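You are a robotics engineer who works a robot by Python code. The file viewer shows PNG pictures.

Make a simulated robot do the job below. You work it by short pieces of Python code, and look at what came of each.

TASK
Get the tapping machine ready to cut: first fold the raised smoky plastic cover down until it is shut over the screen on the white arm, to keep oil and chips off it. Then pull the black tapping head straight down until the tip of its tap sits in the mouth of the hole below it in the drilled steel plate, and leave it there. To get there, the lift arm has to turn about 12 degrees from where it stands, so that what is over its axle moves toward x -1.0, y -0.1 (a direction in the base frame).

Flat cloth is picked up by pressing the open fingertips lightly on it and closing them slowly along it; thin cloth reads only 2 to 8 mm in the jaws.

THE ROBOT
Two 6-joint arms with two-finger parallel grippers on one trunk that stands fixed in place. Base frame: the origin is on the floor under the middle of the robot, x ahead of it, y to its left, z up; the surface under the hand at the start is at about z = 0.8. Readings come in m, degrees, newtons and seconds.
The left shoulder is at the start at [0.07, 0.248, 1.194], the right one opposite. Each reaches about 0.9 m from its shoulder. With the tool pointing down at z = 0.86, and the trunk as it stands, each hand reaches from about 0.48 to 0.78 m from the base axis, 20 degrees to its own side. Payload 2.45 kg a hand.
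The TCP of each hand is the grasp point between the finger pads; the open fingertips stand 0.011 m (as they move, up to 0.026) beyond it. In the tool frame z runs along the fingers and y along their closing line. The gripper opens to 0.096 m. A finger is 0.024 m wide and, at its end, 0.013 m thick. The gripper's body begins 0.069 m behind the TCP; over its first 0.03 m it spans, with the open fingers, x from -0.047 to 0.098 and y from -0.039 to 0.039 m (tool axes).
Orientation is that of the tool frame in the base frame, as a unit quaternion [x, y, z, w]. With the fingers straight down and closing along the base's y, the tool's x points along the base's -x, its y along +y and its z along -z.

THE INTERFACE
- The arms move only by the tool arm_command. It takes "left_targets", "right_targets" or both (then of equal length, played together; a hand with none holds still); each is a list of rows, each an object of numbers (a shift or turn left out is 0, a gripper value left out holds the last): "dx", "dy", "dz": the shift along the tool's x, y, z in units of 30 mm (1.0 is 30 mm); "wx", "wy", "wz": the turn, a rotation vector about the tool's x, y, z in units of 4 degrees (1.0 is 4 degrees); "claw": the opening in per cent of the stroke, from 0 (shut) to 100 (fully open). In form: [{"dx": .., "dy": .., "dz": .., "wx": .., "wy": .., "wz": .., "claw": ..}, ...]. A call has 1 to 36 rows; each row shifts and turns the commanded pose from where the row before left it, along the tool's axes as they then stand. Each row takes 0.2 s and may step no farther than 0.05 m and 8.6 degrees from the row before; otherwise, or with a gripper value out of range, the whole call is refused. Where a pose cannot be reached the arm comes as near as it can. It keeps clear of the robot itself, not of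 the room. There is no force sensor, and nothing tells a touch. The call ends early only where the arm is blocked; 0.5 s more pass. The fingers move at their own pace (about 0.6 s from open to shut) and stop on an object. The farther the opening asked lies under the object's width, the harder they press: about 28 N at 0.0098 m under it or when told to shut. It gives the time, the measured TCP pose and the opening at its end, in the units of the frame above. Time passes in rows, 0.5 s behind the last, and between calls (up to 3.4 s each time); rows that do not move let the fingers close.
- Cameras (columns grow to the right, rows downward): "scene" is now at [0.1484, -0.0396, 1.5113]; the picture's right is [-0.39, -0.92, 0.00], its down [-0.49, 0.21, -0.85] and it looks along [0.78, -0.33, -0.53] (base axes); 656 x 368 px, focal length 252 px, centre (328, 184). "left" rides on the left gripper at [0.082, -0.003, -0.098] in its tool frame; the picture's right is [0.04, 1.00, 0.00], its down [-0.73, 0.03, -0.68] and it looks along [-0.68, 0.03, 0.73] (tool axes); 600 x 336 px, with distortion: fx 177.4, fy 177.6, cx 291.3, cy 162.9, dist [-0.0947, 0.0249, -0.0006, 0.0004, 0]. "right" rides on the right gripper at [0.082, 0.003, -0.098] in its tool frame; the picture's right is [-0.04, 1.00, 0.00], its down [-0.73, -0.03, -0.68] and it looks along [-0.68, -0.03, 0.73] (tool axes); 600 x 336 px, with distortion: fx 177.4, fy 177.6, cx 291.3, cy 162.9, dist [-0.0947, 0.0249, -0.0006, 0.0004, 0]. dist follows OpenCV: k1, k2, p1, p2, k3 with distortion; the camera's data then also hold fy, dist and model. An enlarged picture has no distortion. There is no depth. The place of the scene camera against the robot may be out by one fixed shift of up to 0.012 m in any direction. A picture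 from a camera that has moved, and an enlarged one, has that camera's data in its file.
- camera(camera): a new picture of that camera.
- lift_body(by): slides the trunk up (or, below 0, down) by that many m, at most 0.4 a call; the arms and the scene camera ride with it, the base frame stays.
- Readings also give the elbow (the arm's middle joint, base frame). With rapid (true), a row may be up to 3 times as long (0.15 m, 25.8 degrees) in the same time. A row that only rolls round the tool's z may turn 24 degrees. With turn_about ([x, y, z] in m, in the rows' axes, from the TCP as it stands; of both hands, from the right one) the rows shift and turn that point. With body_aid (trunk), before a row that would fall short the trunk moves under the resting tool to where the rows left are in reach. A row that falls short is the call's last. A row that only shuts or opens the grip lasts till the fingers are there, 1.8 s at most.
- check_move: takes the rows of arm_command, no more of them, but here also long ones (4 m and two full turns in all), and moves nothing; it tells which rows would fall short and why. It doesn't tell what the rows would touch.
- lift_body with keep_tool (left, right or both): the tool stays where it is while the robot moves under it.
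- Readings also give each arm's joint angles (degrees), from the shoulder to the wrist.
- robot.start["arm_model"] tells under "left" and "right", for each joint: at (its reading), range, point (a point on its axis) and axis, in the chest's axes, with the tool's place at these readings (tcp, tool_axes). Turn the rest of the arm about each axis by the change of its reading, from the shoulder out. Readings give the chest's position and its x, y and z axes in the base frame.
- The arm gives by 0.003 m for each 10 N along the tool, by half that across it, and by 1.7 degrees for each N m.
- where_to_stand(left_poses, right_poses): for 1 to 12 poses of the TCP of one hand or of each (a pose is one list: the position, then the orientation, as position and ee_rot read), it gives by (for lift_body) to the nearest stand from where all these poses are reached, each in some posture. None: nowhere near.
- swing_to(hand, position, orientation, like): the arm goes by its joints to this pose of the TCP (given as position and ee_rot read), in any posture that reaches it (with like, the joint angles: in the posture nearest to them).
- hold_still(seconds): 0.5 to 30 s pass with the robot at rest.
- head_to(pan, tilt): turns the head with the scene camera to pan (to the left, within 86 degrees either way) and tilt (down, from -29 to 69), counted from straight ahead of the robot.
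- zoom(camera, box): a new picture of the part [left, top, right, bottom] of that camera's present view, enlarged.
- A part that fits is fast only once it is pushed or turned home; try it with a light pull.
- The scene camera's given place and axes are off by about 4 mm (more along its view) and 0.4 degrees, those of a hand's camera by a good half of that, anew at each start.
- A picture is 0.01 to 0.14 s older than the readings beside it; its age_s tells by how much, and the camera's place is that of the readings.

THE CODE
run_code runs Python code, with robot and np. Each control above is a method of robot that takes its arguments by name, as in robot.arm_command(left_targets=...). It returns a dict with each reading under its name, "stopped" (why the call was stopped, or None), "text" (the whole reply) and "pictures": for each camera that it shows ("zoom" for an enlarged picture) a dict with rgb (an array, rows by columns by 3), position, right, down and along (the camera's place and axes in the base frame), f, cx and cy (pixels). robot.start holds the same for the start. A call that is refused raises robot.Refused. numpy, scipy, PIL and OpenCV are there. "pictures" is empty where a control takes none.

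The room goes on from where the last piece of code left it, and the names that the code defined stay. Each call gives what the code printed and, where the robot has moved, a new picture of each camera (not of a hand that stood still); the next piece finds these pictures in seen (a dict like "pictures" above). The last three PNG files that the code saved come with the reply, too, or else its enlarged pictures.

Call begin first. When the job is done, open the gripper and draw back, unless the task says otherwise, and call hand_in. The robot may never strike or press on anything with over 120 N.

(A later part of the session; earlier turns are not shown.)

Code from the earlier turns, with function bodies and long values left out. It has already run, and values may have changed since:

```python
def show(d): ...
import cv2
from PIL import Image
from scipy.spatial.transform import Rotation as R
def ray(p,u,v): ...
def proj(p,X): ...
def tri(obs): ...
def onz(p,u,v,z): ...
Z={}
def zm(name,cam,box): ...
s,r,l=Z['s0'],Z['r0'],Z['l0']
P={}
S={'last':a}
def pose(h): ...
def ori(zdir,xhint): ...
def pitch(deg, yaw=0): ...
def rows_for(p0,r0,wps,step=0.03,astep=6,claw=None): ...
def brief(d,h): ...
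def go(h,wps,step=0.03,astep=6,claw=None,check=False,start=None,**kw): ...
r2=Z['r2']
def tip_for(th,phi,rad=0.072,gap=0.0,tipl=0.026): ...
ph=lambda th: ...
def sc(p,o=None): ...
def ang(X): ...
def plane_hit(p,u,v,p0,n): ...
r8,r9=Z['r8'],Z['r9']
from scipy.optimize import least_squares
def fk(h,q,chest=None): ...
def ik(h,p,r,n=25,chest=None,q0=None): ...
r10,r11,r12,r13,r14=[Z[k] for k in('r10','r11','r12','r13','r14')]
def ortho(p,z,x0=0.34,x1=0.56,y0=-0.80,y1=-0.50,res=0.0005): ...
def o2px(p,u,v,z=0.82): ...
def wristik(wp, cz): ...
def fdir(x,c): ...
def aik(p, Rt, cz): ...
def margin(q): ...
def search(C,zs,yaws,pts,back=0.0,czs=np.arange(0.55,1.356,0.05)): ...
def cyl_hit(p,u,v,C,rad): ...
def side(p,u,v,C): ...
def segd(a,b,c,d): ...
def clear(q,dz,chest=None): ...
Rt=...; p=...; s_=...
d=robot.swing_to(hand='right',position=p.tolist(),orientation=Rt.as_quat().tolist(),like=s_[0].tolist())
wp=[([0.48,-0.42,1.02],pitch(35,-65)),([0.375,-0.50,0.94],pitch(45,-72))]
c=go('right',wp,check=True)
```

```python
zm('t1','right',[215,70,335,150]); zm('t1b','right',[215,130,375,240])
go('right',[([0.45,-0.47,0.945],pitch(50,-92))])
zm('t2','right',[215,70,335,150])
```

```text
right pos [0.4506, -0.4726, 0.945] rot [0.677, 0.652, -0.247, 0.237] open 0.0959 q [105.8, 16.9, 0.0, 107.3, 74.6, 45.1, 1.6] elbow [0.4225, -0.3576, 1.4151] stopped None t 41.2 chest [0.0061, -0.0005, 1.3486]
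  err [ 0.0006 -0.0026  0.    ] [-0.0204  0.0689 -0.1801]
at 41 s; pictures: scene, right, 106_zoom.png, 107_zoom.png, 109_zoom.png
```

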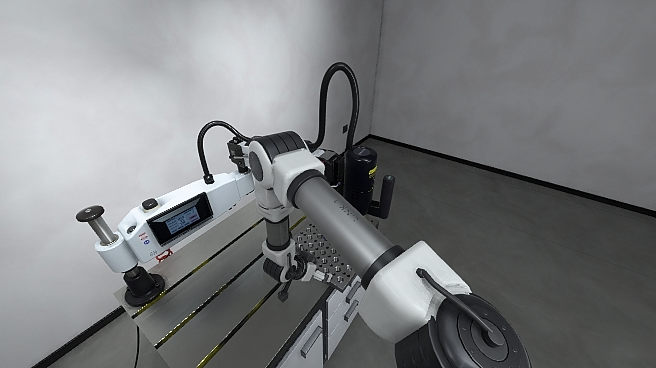

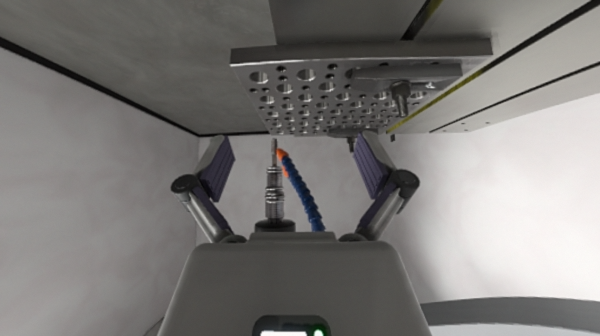

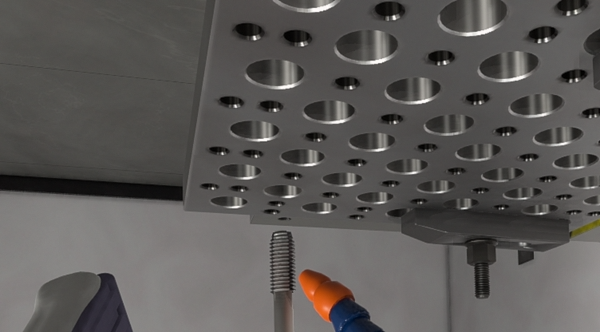

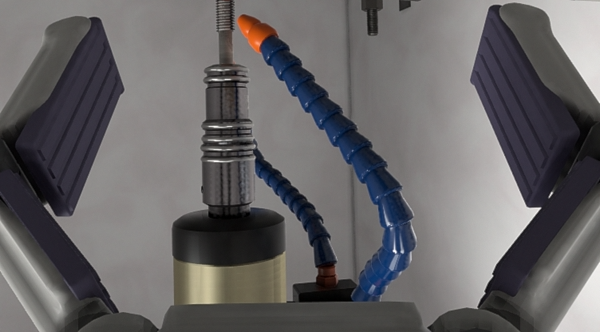

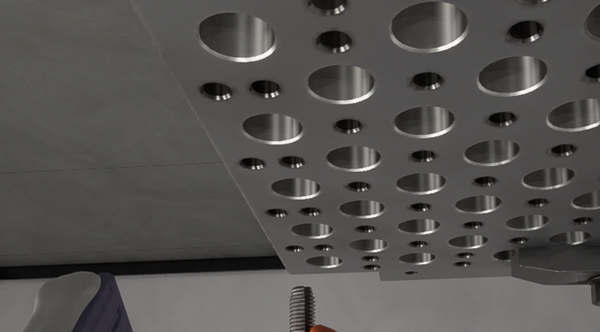

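```python
t1,t2=Z['t1'],Z['t2']
OBS={'tap':[(r9,241,116),(r10,247,241),(r13,251,225),(t1,282,232),(t2,301,287)],
'p1o':[(t1,248,31),(t2,215,90),(r10,163,123),(r13,158,64)],'p1i':[(t1,297,38),(t2,265,88),(r10,190,113),(r13,185,48)],
'p2o':[(t1,231,101),(t2,252,163),(r10,217,166),(r13,220,147)],'p2i':[(t1,270,105),(t2,291,162),(r10,239,159),(r13,245,135)],
'p3o':[(t1,218,151),(t2,276,212),(r10,260,200),(r13,269,212),(r9,227,85)],'p3i':[(t1,251,154),(t2,310,211),(r10,281,194),(r13,292,204),(r9,257,79)],
'L2':[(t1,275,73),(t2,273,128),(r10,212,139),(r13,213,97)],'L3':[(t1,254,130),(t2,296,187),(r10,257,179),(r13,266,172),(r9,239,37)],
'L4':[(t1,239,171),(t2,312,230),(r10,294,210),(r13,309,232),(r9,265,116)],'L5':[(t1,229,202),(t2,324,262),(r10,323,236),(r13,344,281)],
'th':[(r9,380,222),(r10,420,241),(r13,457,310),(t1,284,218),(t2,411,273)],
'stud':[(r9,563,232),(r10,543,262),(r14,510,80),(t1,482,297)],
'htop':[(r8,203,212),(r12,201,213)],'bolt':[(r8,409,165),(r12,354,154)],
'freeP':[(r,389,170),(r2,499,266)],'botP':[(r,365,96),(r2,434,41)]}
def corr(p,c):
    M=np.stack([p['right'],p['down'],p['along']],1);M2=M@R.from_rotvec(c[:3]).as_matrix()
    q=dict(p);q.update(right=M2[:,0],down=M2[:,1],along=M2[:,2],position=p['position']+M@c[3:6]);return q
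def res(c,pr=False):
    out=[c[:3]/np.radians(0.3)*0.0007,c[3:6]/0.003*0.0007]
    for n,o in OBS.items():
        oo=[(corr(p,c),u,v) for p,u,v in o];X,e=tri(oo)
        if pr: print(n,X,e);P[n]=X
        for p,u,v in oo:
            a_,d_=ray(p,u,v);w=X-a_;out.append(w-d_*(w@d_))
    return np.concatenate(out)
res(np.zeros(6),True)
sol=least_squares(res,np.zeros(6),x_scale=0.003);CC=sol.x;print(np.degrees(CC[:3]),CC[3:]);_=res(CC,True)
```

```text
tap [ 0.41   -0.6519  0.8862] [0.0016, 0.0011, 0.0019, 0.0017, 0.0017]
p1o [ 0.3877 -0.5906  0.8263] [0.0024, 0.0019, 0.0018, 0.0028]
p1i [ 0.4066 -0.5913  0.8259] [0.0022, 0.0016, 0.0007, 0.0025]
p2o [ 0.3871 -0.6529  0.8263] [0.0027, 0.0016, 0.0016, 0.0028]
p2i [ 0.4053 -0.653   0.8263] [0.0026, 0.0012, 0.0013, 0.0026]
p3o [ 0.3867 -0.716   0.8262] [0.0019, 0.0021, 0.0016, 0.0024, 0.0023]
p3i [ 0.4049 -0.717   0.8259] [0.0017, 0.0017, 0.001, 0.003, 0.0019]
L2 [ 0.4029 -0.6224  0.8258] [0.0025, 0.0016, 0.0014, 0.0028]
L3 [ 0.4025 -0.6845  0.8259] [0.0021, 0.002, 0.0021, 0.0026, 0.002]
L4 [ 0.4019 -0.7477  0.8258] [0.0018, 0.0017, 0.0019, 0.0023, 0.0027]
L5 [ 0.4007 -0.809   0.8265] [0.0025, 0.0013, 0.0015, 0.0021]
th [ 0.4602 -0.9301  0.8023] [0.0024, 0.0023, 0.0024, 0.0028, 0.0014]
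stud [ 0.589  -0.8088  0.8879] [0.0012, 0.0013, 0.0018, 0.0013]
htop [ 0.3257 -0.6642  1.2484] [0.0005, 0.0005]
bolt [ 0.5063 -0.6023  1.2017] [0.0011, 0.0011]
freeP [ 0.8124 -0.2097  1.1669] [0.0, 0.0]
botP [ 0.8973 -0.2172  1.0061] [0.0001, 0.0001]
[ 0.5759 -0.1931 -0.515 ] [-0.0012 -0.0024 -0.002 ]
tap [ 0.4072 -0.6457  0.8806] [0.0005, 0.0007, 0.0009, 0.0002, 0.0001]
p1o [ 0.3848 -0.5847  0.8216] [0.0001, 0.0004, 0.0005, 0.0005]
p1i [ 0.4037 -0.5855  0.8208] [0.0003, 0.0001, 0.0008, 0.0007]
p2o [ 0.3842 -0.6465  0.8211] [0.0003, 0.0002, 0.0003, 0.0006]
p2i [ 0.4023 -0.6469  0.8208] [0.0002, 0.0003, 0.0004, 0.0004]
p3o [ 0.3835 -0.7089  0.8203] [0.0006, 0.0005, 0.0003, 0.0006, 0.0011]
p3i [ 0.4016 -0.7101  0.8198] [0.0008, 0.0001, 0.0009, 0.0013, 0.001]
L2 [ 0.3999 -0.6165  0.8205] [0.0002, 0.0004, 0.0002, 0.0006]
L3 [ 0.3992 -0.6778  0.8201] [0.0004, 0.0005, 0.0004, 0.0007, 0.0009]
L4 [ 0.3985 -0.7406  0.8193] [0.0007, 0.0003, 0.0003, 0.0005, 0.0015]
L5 [ 0.3975 -0.802   0.8196] [0.0003, 0.0003, 0.0005, 0.0003]
th [ 0.4559 -0.9229  0.7933] [0.0009, 0.0004, 0.0003, 0.0002, 0.0003]
stud [ 0.5855 -0.8057  0.8779] [0.0007, 0.0003, 0.0004, 0.0006]
htop [ 0.3237 -0.6626  1.2419] [0.0006, 0.0006]
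bolt [ 0.5042 -0.6022  1.195 ] [0.0013, 0.0013]
freeP [ 0.8098 -0.2115  1.1607] [0.0005, 0.0005]
botP [ 0.8938 -0.2202  0.9977] [0.0006, 0.0006]
at 41 s; pictures: none, as the robot has not moved
```

```python
for tgt,pt,yw in [([0.50,-0.10,0.96],35,-97),([0.54,-0.10,0.96],35,-100),([0.52,-0.06,0.96],40,-100)]:
    wp=[([0.56,0.22,1.30],pitch(90,0)),([0.54,0.12,1.08],pitch(70,-70)),(tgt,pitch(pt,yw))]
    print(tgt,[np.round(x) for x in ik('left',np.array(tgt),pitch(pt,yw),n=6)])
    go('left',wp,check=True,step=0.045,astep=8)
```

```text
[0.5, -0.1, 0.96] []
left hand would fall short: row 23 (row 23: joint 2 at its end (1 is at the shoulder); short by 0.022 m and 3.0 degrees; the last pose is in reach with the trunk moved by -0.75 m; with body_aid the robot looks for a place from which the rows are in reach)
[0.54, -0.1, 0.96] [array([ 96., -21.,   0.,  72., -95.,  56.,  29.]), array([  95.,  -21.,    0.,   72.,   85.,  -56., -151.])]
every row is in reach
[0.52, -0.06, 0.96] [array([100., -20.,   0.,  82., -94.,  53.,  23.]), array([ 100.,  -20.,    0.,   82.,   86.,  -53., -157.])]
every row is in reach
at 41 s; pictures: scene
```

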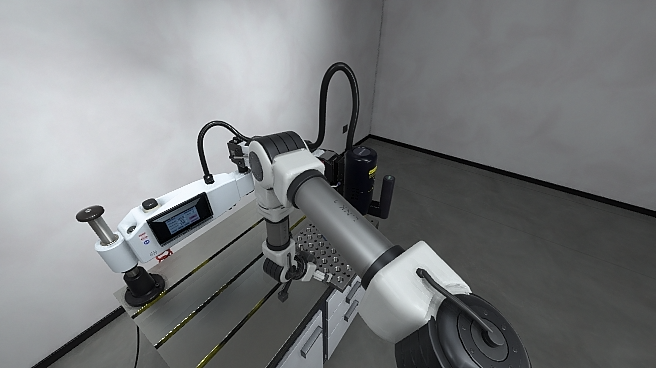

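```python
MC=np.array([0.409,-0.646]);RG=pitch(15,-65);zg=RG.as_matrix()[:,2];G=np.r_[MC,1.055]
wp=[([0.39,-0.48,1.02],pitch(32,-72)),(G-0.10*zg,RG)]
c=go('right',wp,check=True)
if 'every row' in c['text']:
    go('right',wp,step=0.025)
    go('left',[([0.56,0.22,1.30],pitch(90,0)),([0.54,0.12,1.08],pitch(70,-70)),([0.54,-0.10,0.96],pitch(35,-100))],step=0.04,astep=7)
```

```text
every row is in reach
right pos [0.3631, -0.5576, 1.0816] rot [0.426, 0.669, -0.325, 0.515] open 0.0959 q [110.1, 46.2, 0.0, 135.9, 24.4, 109.8, -0.6] elbow [0.3232, -0.5174, 1.4087] stopped None t 44.3 chest [0.0048, -0.0022, 1.3481]
  err [-0.0051  0.0009  0.0007] [ 0.0633 -0.2191  0.1972]
left pos [0.5398, -0.0982, 0.9604] rot [0.68, 0.569, -0.354, 0.298] open 0.0961 q [96.1, -20.9, 0.0, 72.9, 85.4, -56.1, -152.7] elbow [0.4237, 0.1128, 1.3554] stopped None t 50.8 chest [0.0047, -0.0032, 1.3484]
  err [-0.0002  0.0018  0.0004] [-0.1409 -0.1163 -0.0848]
at 51 s; pictures: scene, right, left
```

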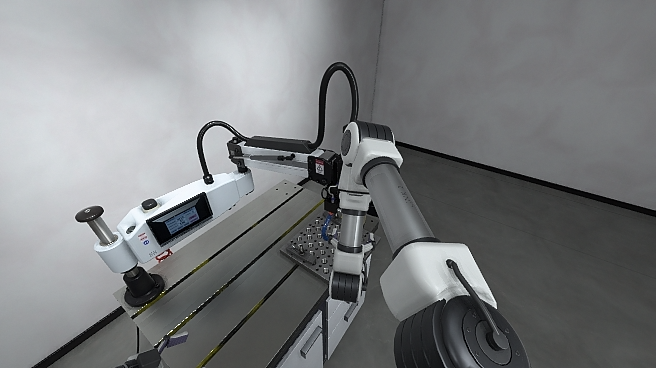

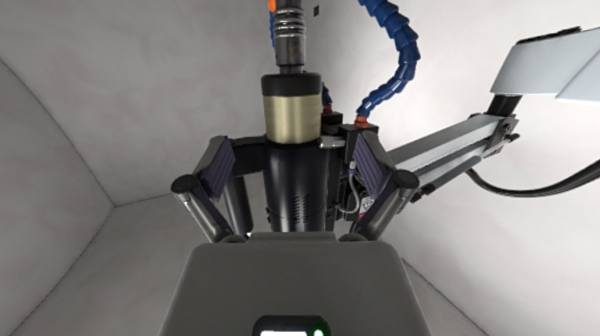

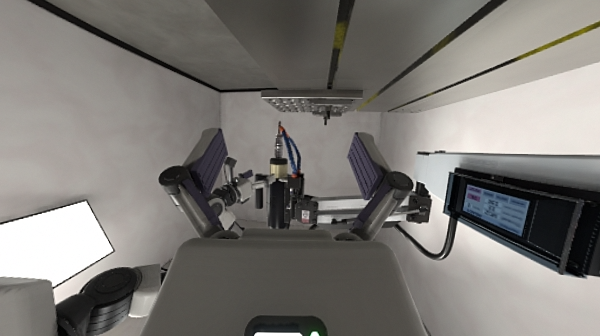

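```python
zm('lc','left',[440,150,600,290]); zm('lt0','left',[245,88,315,138]); zm('g0','right',[225,55,425,175])
p,rr=pose('right')
print(rr.inv().apply(G-p))
```

```text
[0.0004 0.0025 0.1049]
at 51 s; pictures: 119_zoom.png, 120_zoom.png, 121_zoom.png
```

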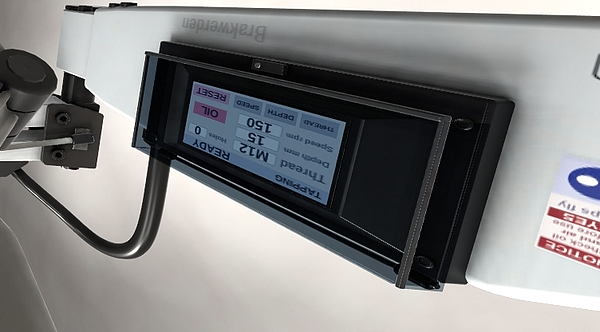

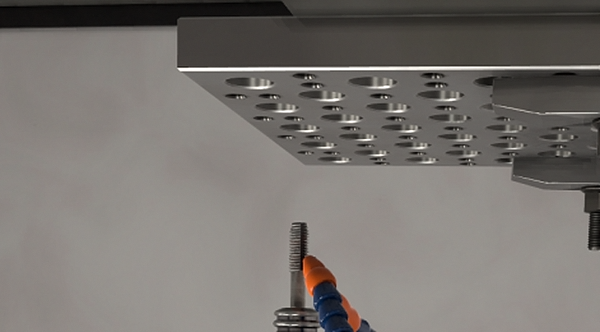

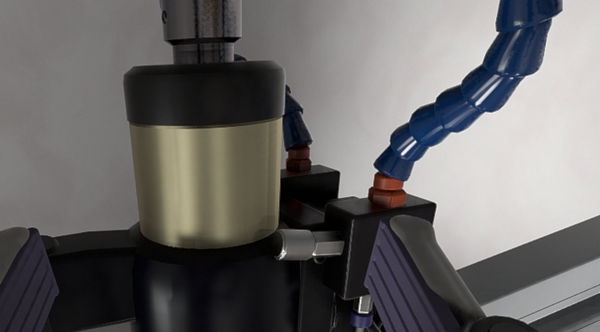

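```python
for nm,f_ in (('raw',lambda p:p),('corr',lambda p:corr(p,CC))):
    ob=[(Z['g0'],131,140),(Z['g0'],282,140),(r11,208,130),(r11,296,130),(r14,222,250),(r14,307,240),(r8,243,15),(r8,329,10),(Z['t1b'],174,285),(Z['t1b'],286,285)]
    f=lambda x:[abs(side(f_(p),u,v,x[:2]))-x[2] for p,u,v in ob]
    s_=least_squares(f,[0.409,-0.646,0.034]);print(nm,s_.x,s_.fun)
    X,e=tri([(f_(Z['g0']),389,186),(f_(r11),309,143),(f_(r14),317,238)]);print('hose base',X,e,RG.inv().apply(X-G))
    for uv in [(203,62),(203,126),(207,247)]: print(cyl_hit(f_(Z['g0']),*uv,s_.x[:2],s_.x[2]))
```

```text
raw [ 0.4106 -0.6514  0.0342] [ 0.0004 -0.0001  0.0012 -0.0019 -0.0004  0.0009 -0.0014  0.0012  0.0003 -0.0002]
hose base [ 0.4789 -0.6046  1.0831] [0.0003, 0.0009, 0.001] [-0.0251  0.0809 -0.015 ]
[ 0.3959 -0.6205  1.0297]
[ 0.3951 -0.6209  1.0515]
[ 0.3947 -0.621   1.1012]
corr [ 0.4079 -0.6496  0.0342] [ 0.0007 -0.0011  0.0004 -0.0009  0.0006  0.0003 -0.0007  0.0007 -0.0008  0.0008]
hose base [ 0.4761 -0.6042  1.0764] [0.0009, 0.0011, 0.0017] [-0.0182  0.0785 -0.0148]
[ 0.3927 -0.6189  1.0246]
[ 0.392  -0.6193  1.0462]
[ 0.3919 -0.6193  1.0951]
at 51 s; pictures: none, as the robot has not moved
```

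```python
MC=np.array([0.409,-0.650]);G=np.r_[MC,1.055]
go('right',[(G-0.05*zg,RG)],step=0.012,claw=90)
p,rr=pose('right');print(rr.inv().apply(G-p))
zm('lt1','left',[215,125,335,205])
```

```text
right pos [0.3902, -0.6087, 1.0674] rot [0.426, 0.668, -0.328, 0.515] open 0.0857 q [113.3, 55.1, 0.0, 126.4, 16.4, 101.7, -12.3] elbow [0.279, -0.5564, 1.4078] stopped None t 52.5 chest [0.005, -0.0033, 1.3484]
  err [ 0.0016 -0.0025 -0.0005] [-0.2042 -0.1313 -0.0281]
[ 0.0004 -0.0004  0.047 ]
at 52 s; pictures: scene, right, 123_zoom.png
```

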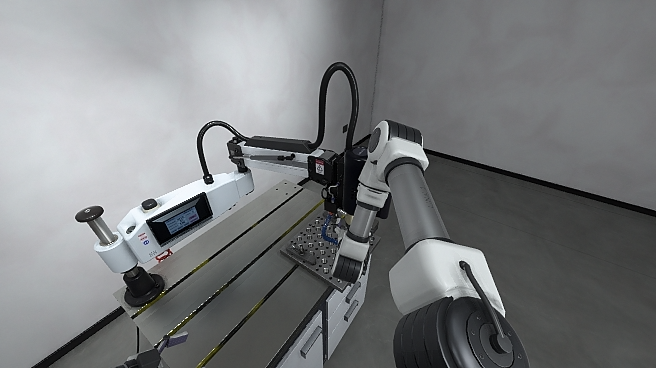

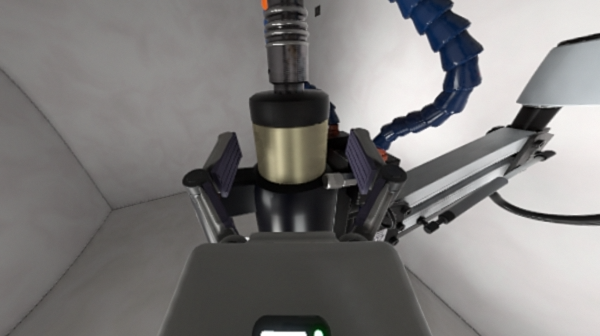

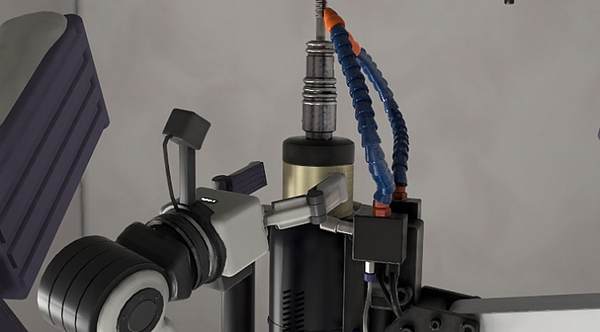

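```python
G=np.r_[MC,1.051]
go('right',[(G-0.04*zg,RG),(G-0.003*zg,RG)],step=0.01)
p,rr=pose('right');print(rr.inv().apply(G-p))
zm('lt2','left',[215,125,335,205])
```

```text
right pos [0.4079, -0.6455, 1.051] rot [0.428, 0.671, -0.326, 0.51] open 0.0857 q [112.8, 57.2, 0.0, 118.6, 14.1, 94.2, -15.1] elbow [0.2711, -0.5661, 1.4011] stopped None t 54.6 chest [0.0047, -0.0035, 1.3474]
  err [ 0.0001  0.0019 -0.0008] [ 0.4235  0.2559 -0.1047]
[-0.0012 -0.0009  0.0044]
at 55 s; pictures: scene, right, 126_zoom.png
```

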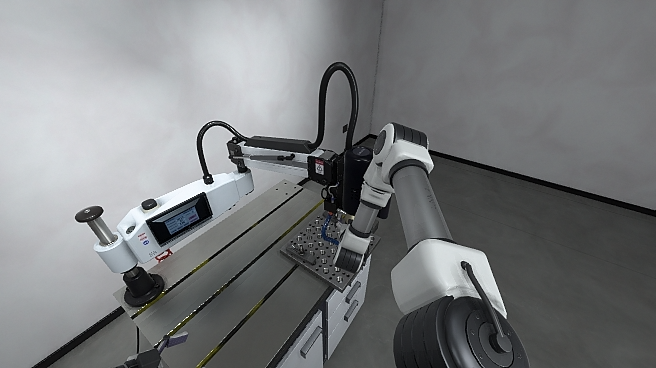

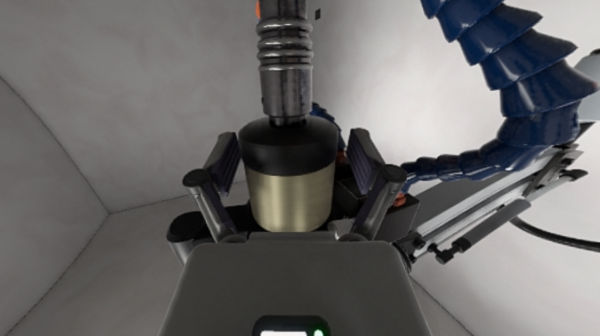

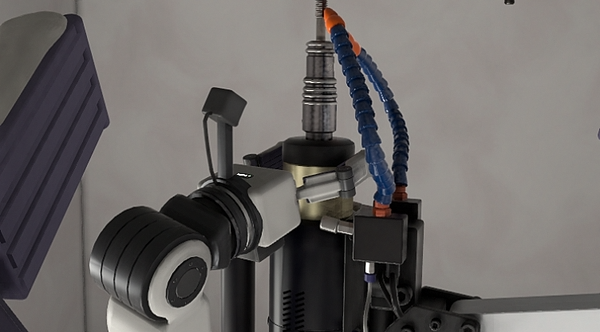

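```python
d=robot.arm_command(right_targets=[dict(dy=-0.0025/0.03),dict(claw=80),dict(claw=76)]);S['last']=d;brief(d,'right')
zm('g1','right',[200,100,400,212])
d=robot.arm_command(right_targets=[dict(claw=66),dict(claw=55),dict(claw=45)]);S['last']=d;brief(d,'right')
zm('g2','right',[200,100,400,212]); zm('lt3','left',[245,88,315,138])
```

```text
right pos [0.4069, -0.6456, 1.0495] rot [0.426, 0.67, -0.327, 0.513] open 0.0728 q [112.6, 57.6, 0.0, 118.6, 13.6, 94.5, -15.1] elbow [0.2697, -0.5635, 1.3951] stopped None t 55.4 chest [0.0048, -0.0034, 1.3474]
right pos [0.4068, -0.6467, 1.0494] rot [0.427, 0.67, -0.328, 0.512] open 0.07 q [112.8, 57.7, 0.0, 118.7, 13.7, 94.5, -15.4] elbow [0.2663, -0.563, 1.3982] stopped None t 56.4 chest [0.0046, -0.004, 1.3474]
at 56 s; pictures: scene, right, 129_zoom.png, 131_zoom.png, 132_zoom.png
```

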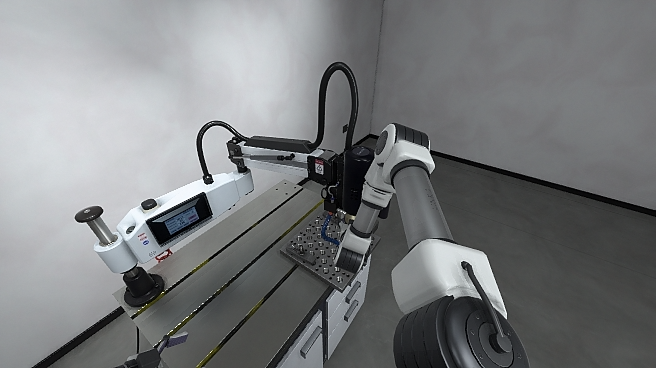

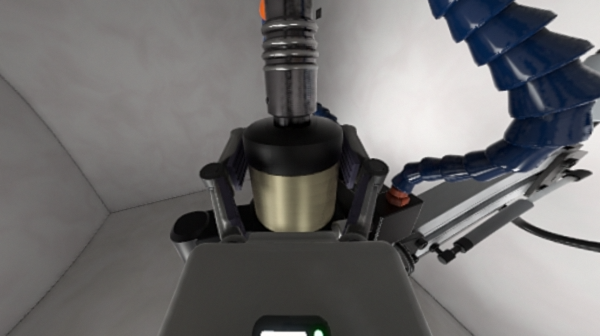

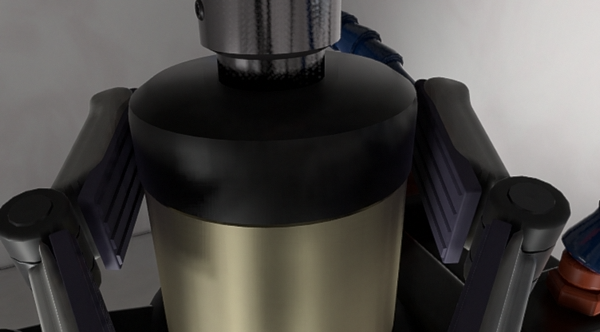

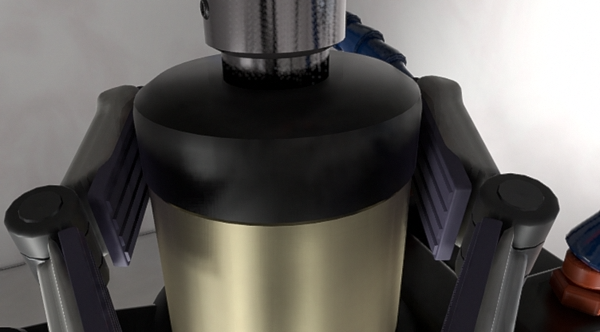

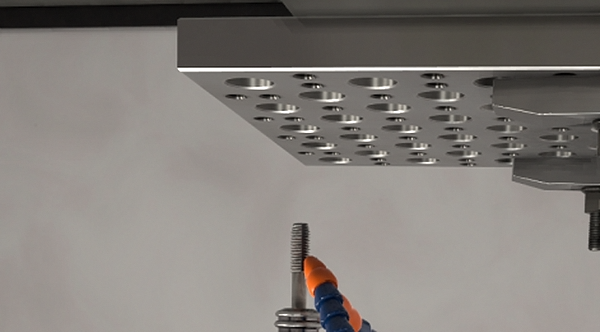

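```python
def shift(v,n):
    p,rr=pose('right');t=rr.inv().apply(np.array(v))/0.03/n
    d=robot.arm_command(right_targets=[dict(dx=float(t[0]),dy=float(t[1]),dz=float(t[2]))]*n);S['last']=d;brief(d,'right');return d
P0=pose('right')[0]
shift([-0.0027,-0.0003,-0.02],6)
print(pose('right')[0]-P0)
zm('lt4','left',[245,88,315,138])
```

```text
right pos [0.4038, -0.6469, 1.033] rot [0.426, 0.669, -0.328, 0.513] open 0.07 q [108.0, 54.5, 0.0, 116.4, 14.9, 93.8, -10.4] elbow [0.2902, -0.5536, 1.388] stopped None t 58.0 chest [0.0052, -0.0021, 1.35]
[-0.003  -0.0002 -0.0164]
at 58 s; pictures: scene, right, 135_zoom.png
```

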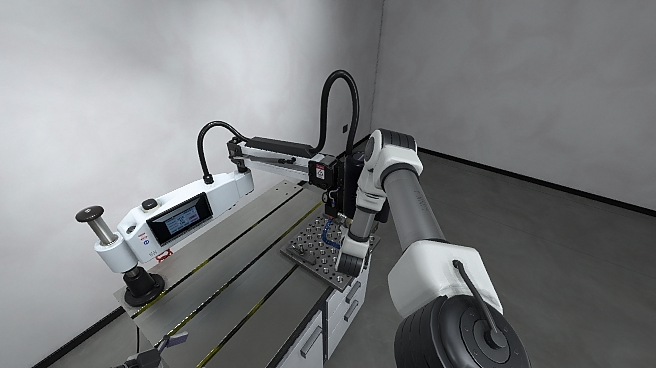

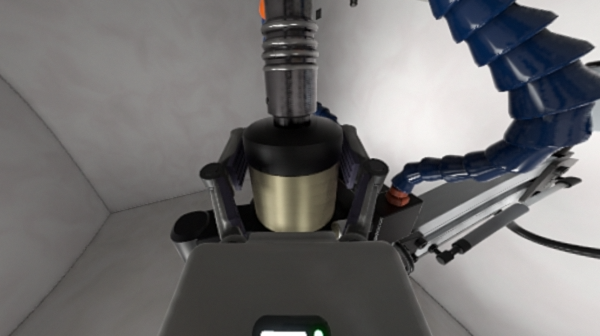

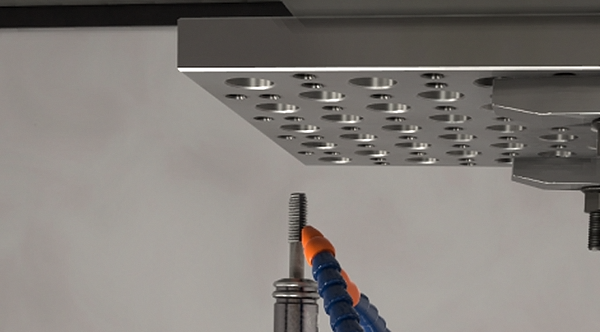

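```python
shift([-0.0018,-0.0002,-0.03],9)
print(pose('right')[0]-P0)
zm('lt5','left',[250,95,305,130])
```

```text
right pos [0.402, -0.646, 1.0036] rot [0.426, 0.669, -0.328, 0.514] open 0.07 q [100.8, 49.2, 0.0, 112.6, 17.8, 92.4, -3.1] elbow [0.3161, -0.5356, 1.3649] stopped None t 60.2 chest [0.0053, -0.0023, 1.35]
[-0.0048  0.0007 -0.0458]
at 60 s; pictures: scene, right, 138_zoom.png
```

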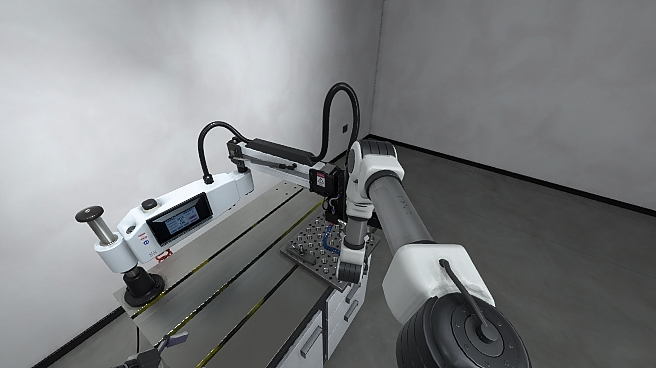

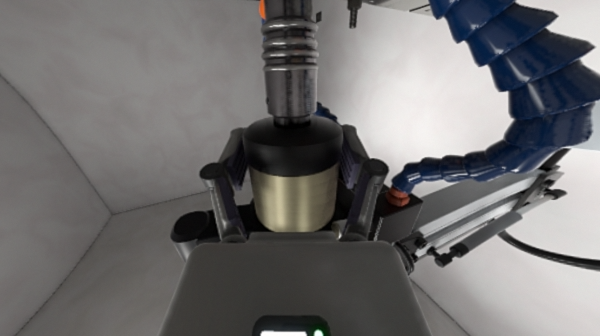

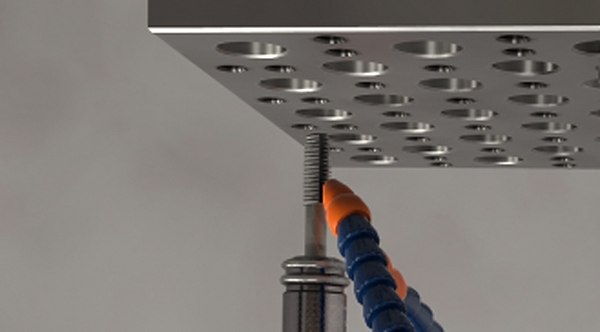

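```python
shift([-0.0002,0,-0.011],5)
print(pose('right')[0]-P0)
zm('lt6','left',[250,95,305,130])
```

```text
right pos [0.4026, -0.6464, 0.993] rot [0.426, 0.669, -0.327, 0.513] open 0.07 q [98.4, 47.6, 0.0, 111.2, 18.7, 91.8, -0.9] elbow [0.324, -0.5231, 1.3547] stopped None t 61.5 chest [0.0057, -0.0021, 1.35]
[-0.0042  0.0003 -0.0564]
at 62 s; pictures: scene, right, 141_zoom.png
```

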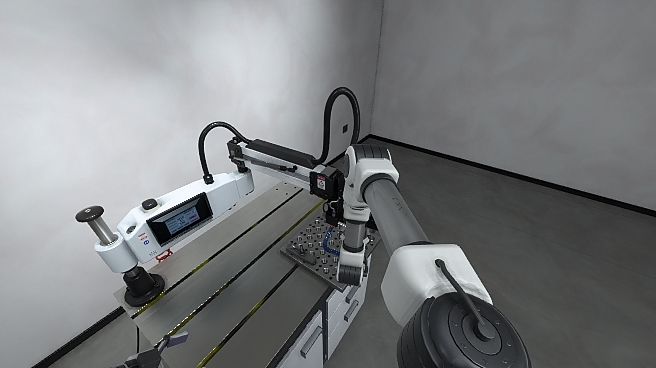

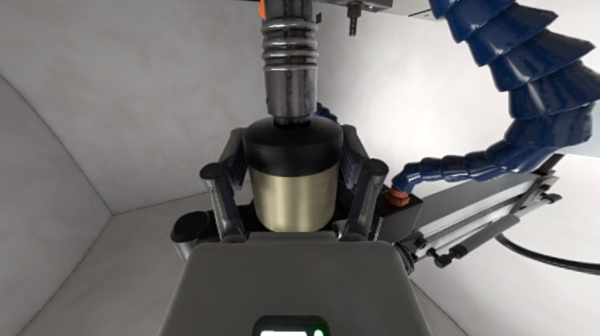

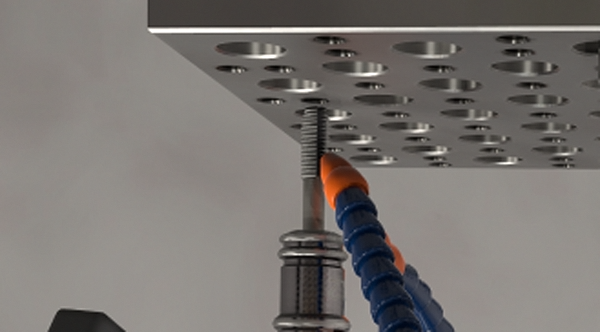

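```python
shift([0,0,-0.005],4)
print(pose('right')[0]-P0)
zm('lt7','left',[250,95,305,130])
```

```text
right pos [0.4024, -0.6467, 0.988] rot [0.427, 0.67, -0.326, 0.513] open 0.07 q [97.3, 46.7, 0.0, 110.3, 19.3, 91.3, 0.1] elbow [0.3291, -0.5196, 1.3483] stopped None t 62.7 chest [0.0049, -0.002, 1.35]
[-0.0044  0.     -0.0614]
at 63 s; pictures: scene, right, 144_zoom.png
```

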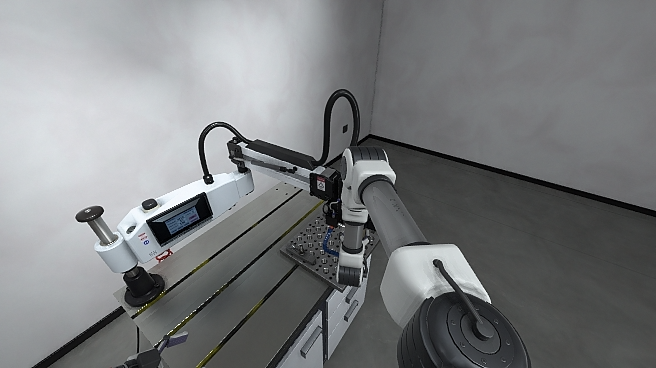

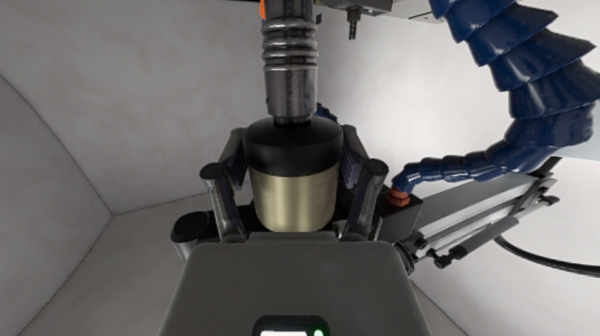

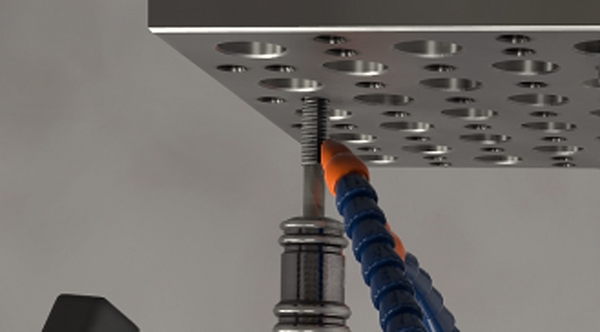

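```python
zm('la1','left',[280,160,440,250]); zm('sa1','scene',[215,115,355,215])
im=Image.fromarray(Z['rA']['rgb']).crop((480,80,600,200)).resize((720,720),Image.LANCZOS);im.save('a.png')
```

```text
at 63 s; pictures: a.png
```

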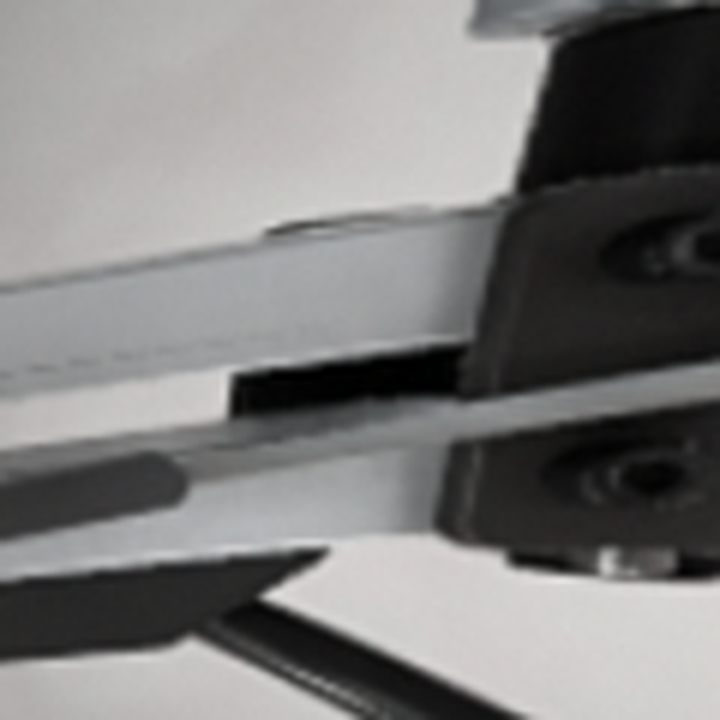

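```python
zm('la2','left',[385,180,445,230]); zm('la3','left',[280,175,340,225]); zm('sa2','scene',[215,125,275,175])
```

```text
at 63 s; pictures: 148_zoom.png, 149_zoom.png, 150_zoom.png
```

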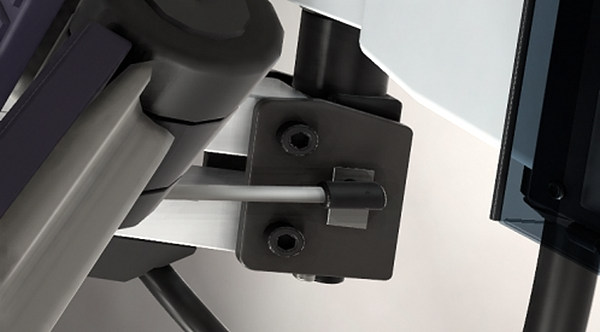

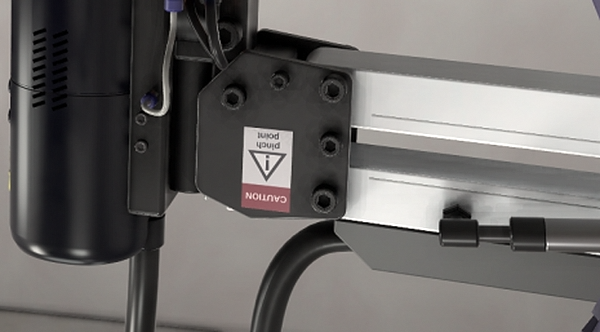

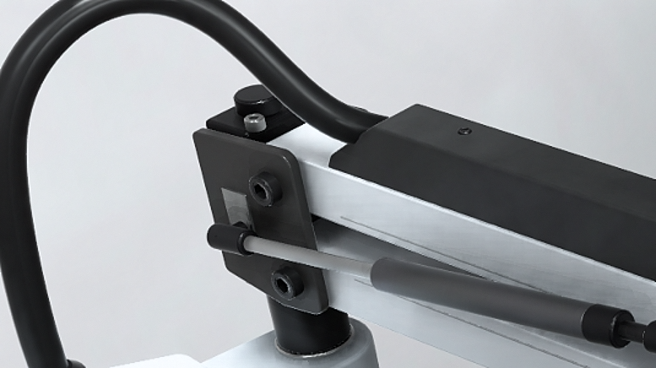

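```python
E,e=tri([(Z['la2'],287,242),(Z['rA'],480+650/6,80+477/6),(sc(Z['sa2']),261,192)]);print(E,e)
E2,e=tri([(Z['la2'],287,242),(Z['rA'],480+650/6,80+477/6)]);print(E2,e)
B0,e=tri([(r8,489,243),(r12,433,234)]);print(B0,e)
for E_ in (E,E2):
    v=B0-E_;L=np.linalg.norm(v);a0=np.degrees(np.arcsin(v[2]/L));a1_=np.degrees(np.arcsin((v[2]-0.062)/L));print(L,a0,a1_,a0-a1_)
```

```text
[ 0.894  -0.5728  1.1996] [0.0022, 0.0023, 0.0007]
[ 0.8965 -0.5763  1.2006] [0.002, 0.002]
[ 0.5593 -0.5976  1.2548] [0.0008, 0.0008]
0.3401572872306185 9.350552621563418 -1.1341954144081834 10.484748035971602
0.34219423062520293 9.111566258853362 -1.3079618608902417 10.419528119743603
at 63 s; pictures: none, as the robot has not moved
```

```python
def track(pa,pb,box):
    x0,y0,x1,y1=box;a=cv2.cvtColor(pa['rgb'],cv2.COLOR_RGB2GRAY);b=cv2.cvtColor(pb['rgb'],cv2.COLOR_RGB2GRAY)
    m=cv2.matchTemplate(b,a[y0:y1,x0:x1],cv2.TM_CCOEFF_NORMED);_,v,_,l_=cv2.minMaxLoc(m);return np.array(l_)-[x0,y0],round(v,2)
def rel(pb,pa=None):
    pa=pa or Z['lt7'];a,v=track(pa,pb,(275,205,375,290));b,w=track(pa,pb,(400,30,590,150));return (a-b)/2.5,v,w
print('lt6',rel(Z['lt6']))
shift([0,0,-0.0025],3);print(pose('right')[0]-P0);zm('lt8','left',[250,95,305,130]);print(rel(Z['lt8']))
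```

```text
lt6 (array([-0.4,  4.8]), 0.96, 0.94)
right pos [0.4019, -0.6471, 0.9856] rot [0.426, 0.67, -0.327, 0.513] open 0.07 q [96.7, 46.2, 0.0, 109.9, 19.7, 91.1, 0.7] elbow [0.3341, -0.5189, 1.3487] stopped None t 63.5 chest [0.0048, -0.0019, 1.3501]
[-0.0049 -0.0004 -0.0638]
(array([ 0. , -2.4]), 0.98, 0.99)
at 64 s; pictures: scene, 152_zoom.png
```

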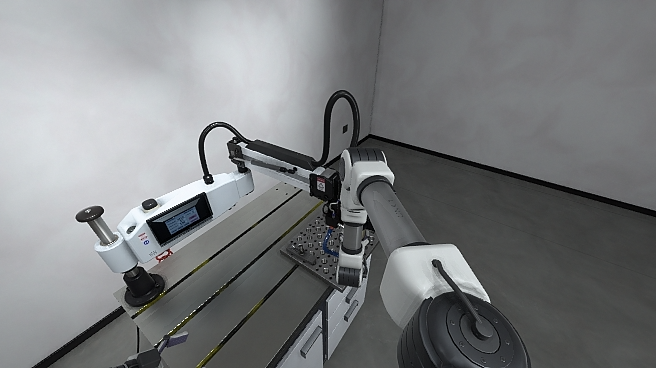

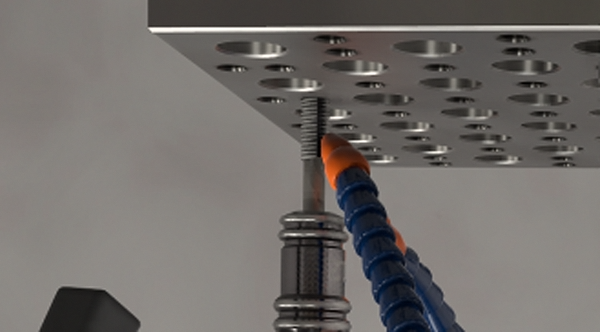

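```python
shift([0,0,-0.0025],3);print(pose('right')[0]-P0);zm('lt9','left',[250,95,305,130]);print(rel(Z['lt9']))
```

```text
right pos [0.4025, -0.6463, 0.9847] rot [0.425, 0.668, -0.328, 0.515] open 0.07 q [96.3, 45.9, 0.0, 109.6, 19.7, 91.1, 1.0] elbow [0.3312, -0.5149, 1.3476] stopped None t 64.4 chest [0.0028, -0.0005, 1.3483]
[-0.0043  0.0004 -0.0647]
(array([ 0. , -2.4]), 0.98, 0.96)
at 64 s; pictures: scene, 155_zoom.png
```

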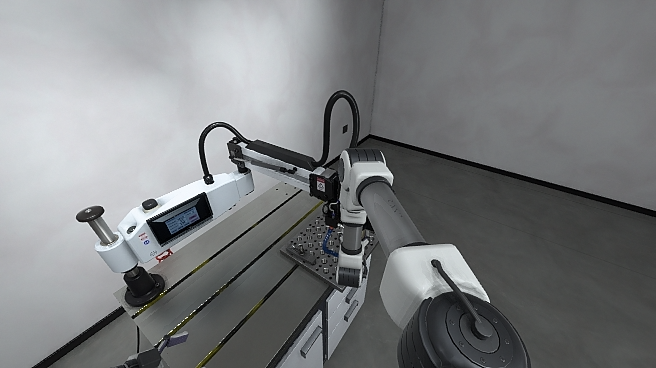

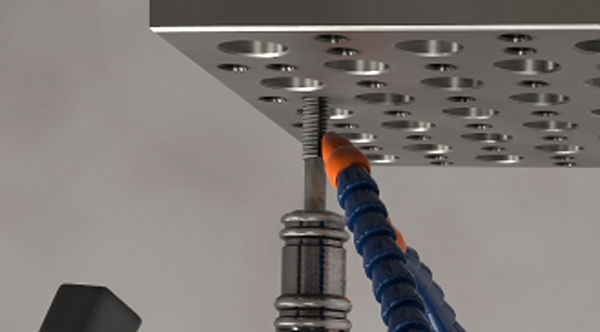

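```python
shift([0,0,0.002],2);zm('lt10','left',[250,95,305,130]);print(rel(Z['lt10']))
d=robot.arm_command(right_targets=[dict(claw=70),dict(claw=80),dict(claw=90),dict(claw=90)]);S['last']=d;brief(d,'right')
S['last']=robot.hold_still(seconds=2)
zm('lt11','left',[250,95,305,130]);print(rel(Z['lt11']))
n_=np.array([0.1,-1,0])
for k,uv in (('lt0',(297,308)),('lt3',(298,309)),('lt9',(314,211))): print(k,plane_hit(Z[k],*uv,np.array([0.405,-0.648,0.9]),n_))
```

```text
right pos [0.4026, -0.6464, 0.9845] rot [0.426, 0.669, -0.327, 0.514] open 0.0695 q [96.5, 46.0, 0.0, 109.7, 19.6, 91.1, 0.8] elbow [0.3334, -0.5193, 1.3476] stopped None t 65.0 chest [0.0041, -0.0012, 1.3488]
(array([ 0. , -2.4]), 0.98, 0.98)
right pos [0.4025, -0.6474, 0.984] rot [0.425, 0.67, -0.326, 0.514] open 0.0859 q [96.2, 46.0, 0.0, 109.7, 19.5, 91.2, 1.1] elbow [0.3327, -0.5177, 1.3438] stopped None t 66.4 chest [0.0058, -0.003, 1.3489]
(array([ 0. , -2.4]), 0.98, 0.94)
lt0 [ 0.4062 -0.6479  0.933 ]
lt3 [ 0.4068 -0.6478  0.9332]
lt9 [ 0.4022 -0.6483  0.8693]
at 68 s; pictures: scene, right, 158_zoom.png, 161_zoom.png
```

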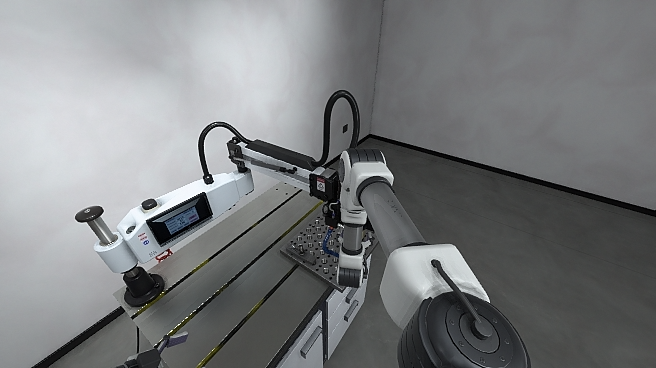

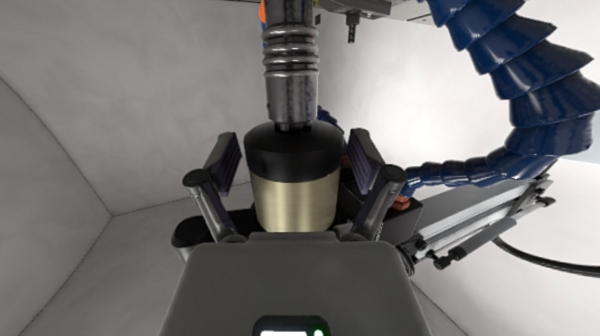

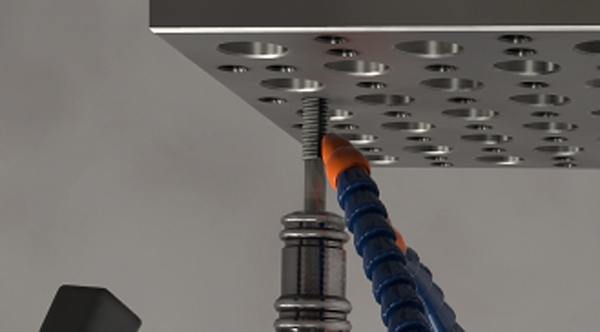

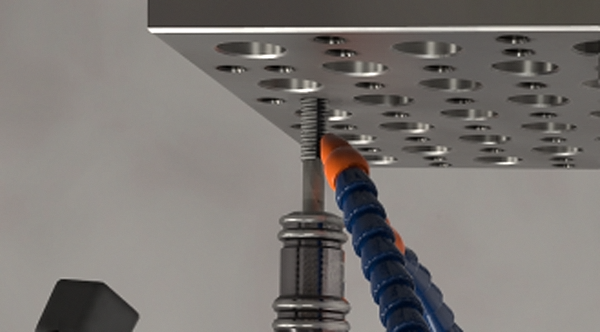

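```python
p,rr=pose('right');G2=p.copy()
wp=[(p-0.10*zg,RG),([0.375,-0.545,0.93],pitch(50,-72))]
c=go('right',wp,check=True)
if 'every row' in c['text']:
    go('right',wp[:1],step=0.015);go('right',wp[1:],step=0.02)
    uv=proj(robot.camera(camera='right')['pictures']['right'],[0.404,-0.65,0.84])[0];print(uv)
    zm('c1','right',[int(uv[0]-45),int(uv[1]-30),int(uv[0]+45),int(uv[1]+26)])
```

```text
every row is in reach
right pos [0.3599, -0.5608, 1.0088] rot [0.429, 0.669, -0.327, 0.511] open 0.0859 q [95.6, 36.6, 0.0, 126.2, 29.6, 104.4, 12.7] elbow [0.3733, -0.4724, 1.3461] stopped None t 70.3 chest [0.0057, -0.0028, 1.3485]
  err [-0.0016 -0.0009 -0.001 ] [ 0.2818  0.0729 -0.3005]
right pos [0.3764, -0.5441, 0.9317] rot [0.552, 0.76, -0.202, 0.278] open 0.0859 q [105.1, 41.8, 0.0, 119.7, 31.8, 61.2, 1.6] elbow [0.3508, -0.4984, 1.3902] stopped None t 72.0 chest [0.0058, -0.0033, 1.3485]
  err [0.0014 0.0009 0.0017] [-0.1823 -0.0515  0.0143]
[286.0076 104.2605]
at 72 s; pictures: scene, right, 167_zoom.png
```

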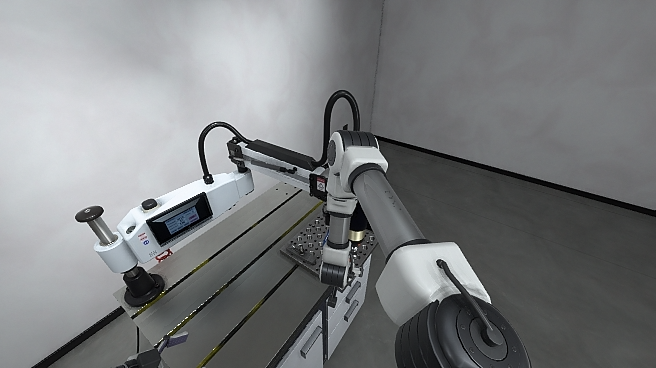

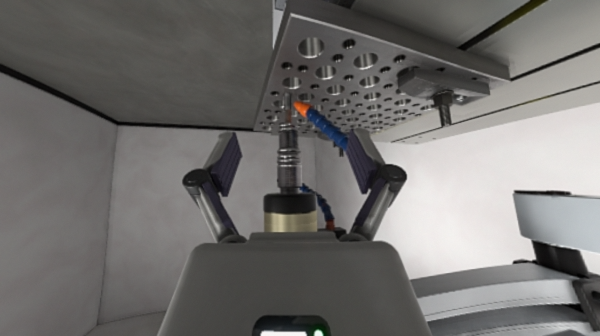

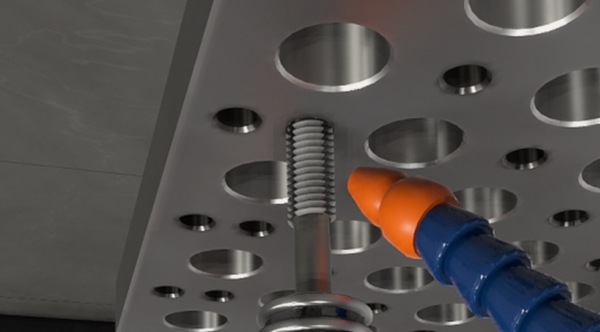

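```python
G3=np.array([0.4035,-0.6475,0.987])
go('right',[(G3-0.10*zg,RG)],step=0.02)
go('right',[(G3-0.05*zg,RG)],step=0.015)
go('right',[(G3,RG)],step=0.01)
p,rr=pose('right');print(rr.inv().apply(G3-p))
zm('lt12','left',[250,95,305,130]);print(rel(Z['lt12']))
```

```text
right pos [0.3625, -0.5585, 1.0134] rot [0.426, 0.672, -0.325, 0.512] open 0.0859 q [96.3, 36.8, 0.0, 126.7, 29.1, 104.4, 11.9] elbow [0.3741, -0.4704, 1.3506] stopped None t 74.0 chest [0.0058, -0.0029, 1.3485]
  err [-0.0002  0.0015  0.0005] [0.3221 0.1874 0.2312]
right pos [0.383, -0.6047, 0.9999] rot [0.425, 0.668, -0.329, 0.515] open 0.0859 q [97.1, 42.9, 0.0, 118.5, 23.1, 98.7, 4.6] elbow [0.3461, -0.5065, 1.3505] stopped None t 75.2 chest [0.0056, -0.0034, 1.3496]
  err [-0.0001 -0.001  -0.    ] [-0.3397 -0.045  -0.0103]
right pos [0.4034, -0.6469, 0.9885] rot [0.425, 0.668, -0.329, 0.515] open 0.0859 q [96.8, 46.4, 0.0, 109.9, 19.4, 91.3, 0.4] elbow [0.3324, -0.5207, 1.3487] stopped None t 76.7 chest [0.0059, -0.003, 1.3496]
  err [-0.0001  0.0006  0.0015] [-0.3397 -0.045  -0.0103]
[ 0.0013 -0.0002  0.0009]
(array([ 0. , -2.4]), 0.98, 0.95)
at 77 s; pictures: scene, right, 172_zoom.png
```

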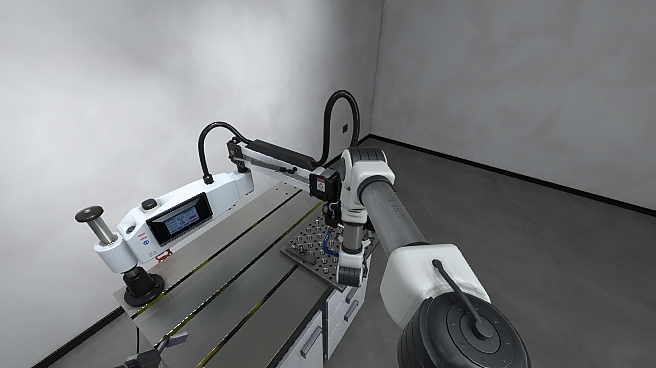

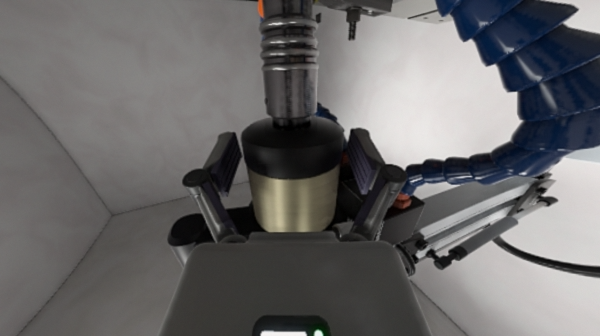

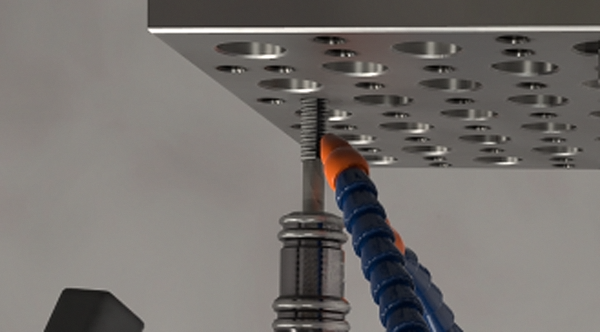

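```python
d=robot.arm_command(right_targets=[dict(dy=-0.001/0.03,claw=80),dict(claw=74),dict(claw=62),dict(claw=45)]);S['last']=d;brief(d,'right')
P1=pose('right')[0]
for i in range(3):
    shift([0,0,-0.002],2);zm('lt13','left',[250,95,305,130]);print(pose('right')[0]-P1,rel(Z['lt13']))
```

```text
right pos [0.4036, -0.648, 0.9853] rot [0.424, 0.671, -0.325, 0.514] open 0.0697 q [96.8, 46.6, 0.0, 109.8, 19.0, 91.2, 0.4] elbow [0.3313, -0.5216, 1.3532] stopped None t 78.1 chest [0.0059, -0.0029, 1.3496]
right pos [0.401, -0.6474, 0.9861] rot [0.425, 0.67, -0.325, 0.514] open 0.0697 q [96.5, 46.3, 0.0, 109.7, 19.1, 91.2, 0.7] elbow [0.3319, -0.5195, 1.3482] stopped None t 78.9 chest [0.0056, -0.0022, 1.3495]
[-0.0026  0.0006  0.0008] (array([-0.4, -2.4]), 0.97, 0.99)
right pos [0.401, -0.6476, 0.9859] rot [0.425, 0.669, -0.326, 0.515] open 0.0697 q [96.4, 46.4, 0.0, 109.5, 19.0, 91.1, 0.7] elbow [0.3302, -0.5209, 1.3476] stopped None t 79.5 chest [0.0053, -0.0005, 1.3483]
[-0.0026  0.0004  0.0006] (array([-0.8, -2.4]), 0.98, 0.95)
right pos [0.401, -0.6478, 0.9858] rot [0.423, 0.669, -0.326, 0.517] open 0.0697 q [96.2, 46.3, 0.0, 109.3, 19.0, 91.0, 0.9] elbow [0.3318, -0.5212, 1.3473] stopped None t 79.9 chest [0.0048, 0.0, 1.3484]
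[-0.0026  0.0002  0.0005] (array([-0.4, -2.4]), 0.98, 0.96)
at 80 s; pictures: scene, right, 176_zoom.png, 178_zoom.png, 180_zoom.png
```

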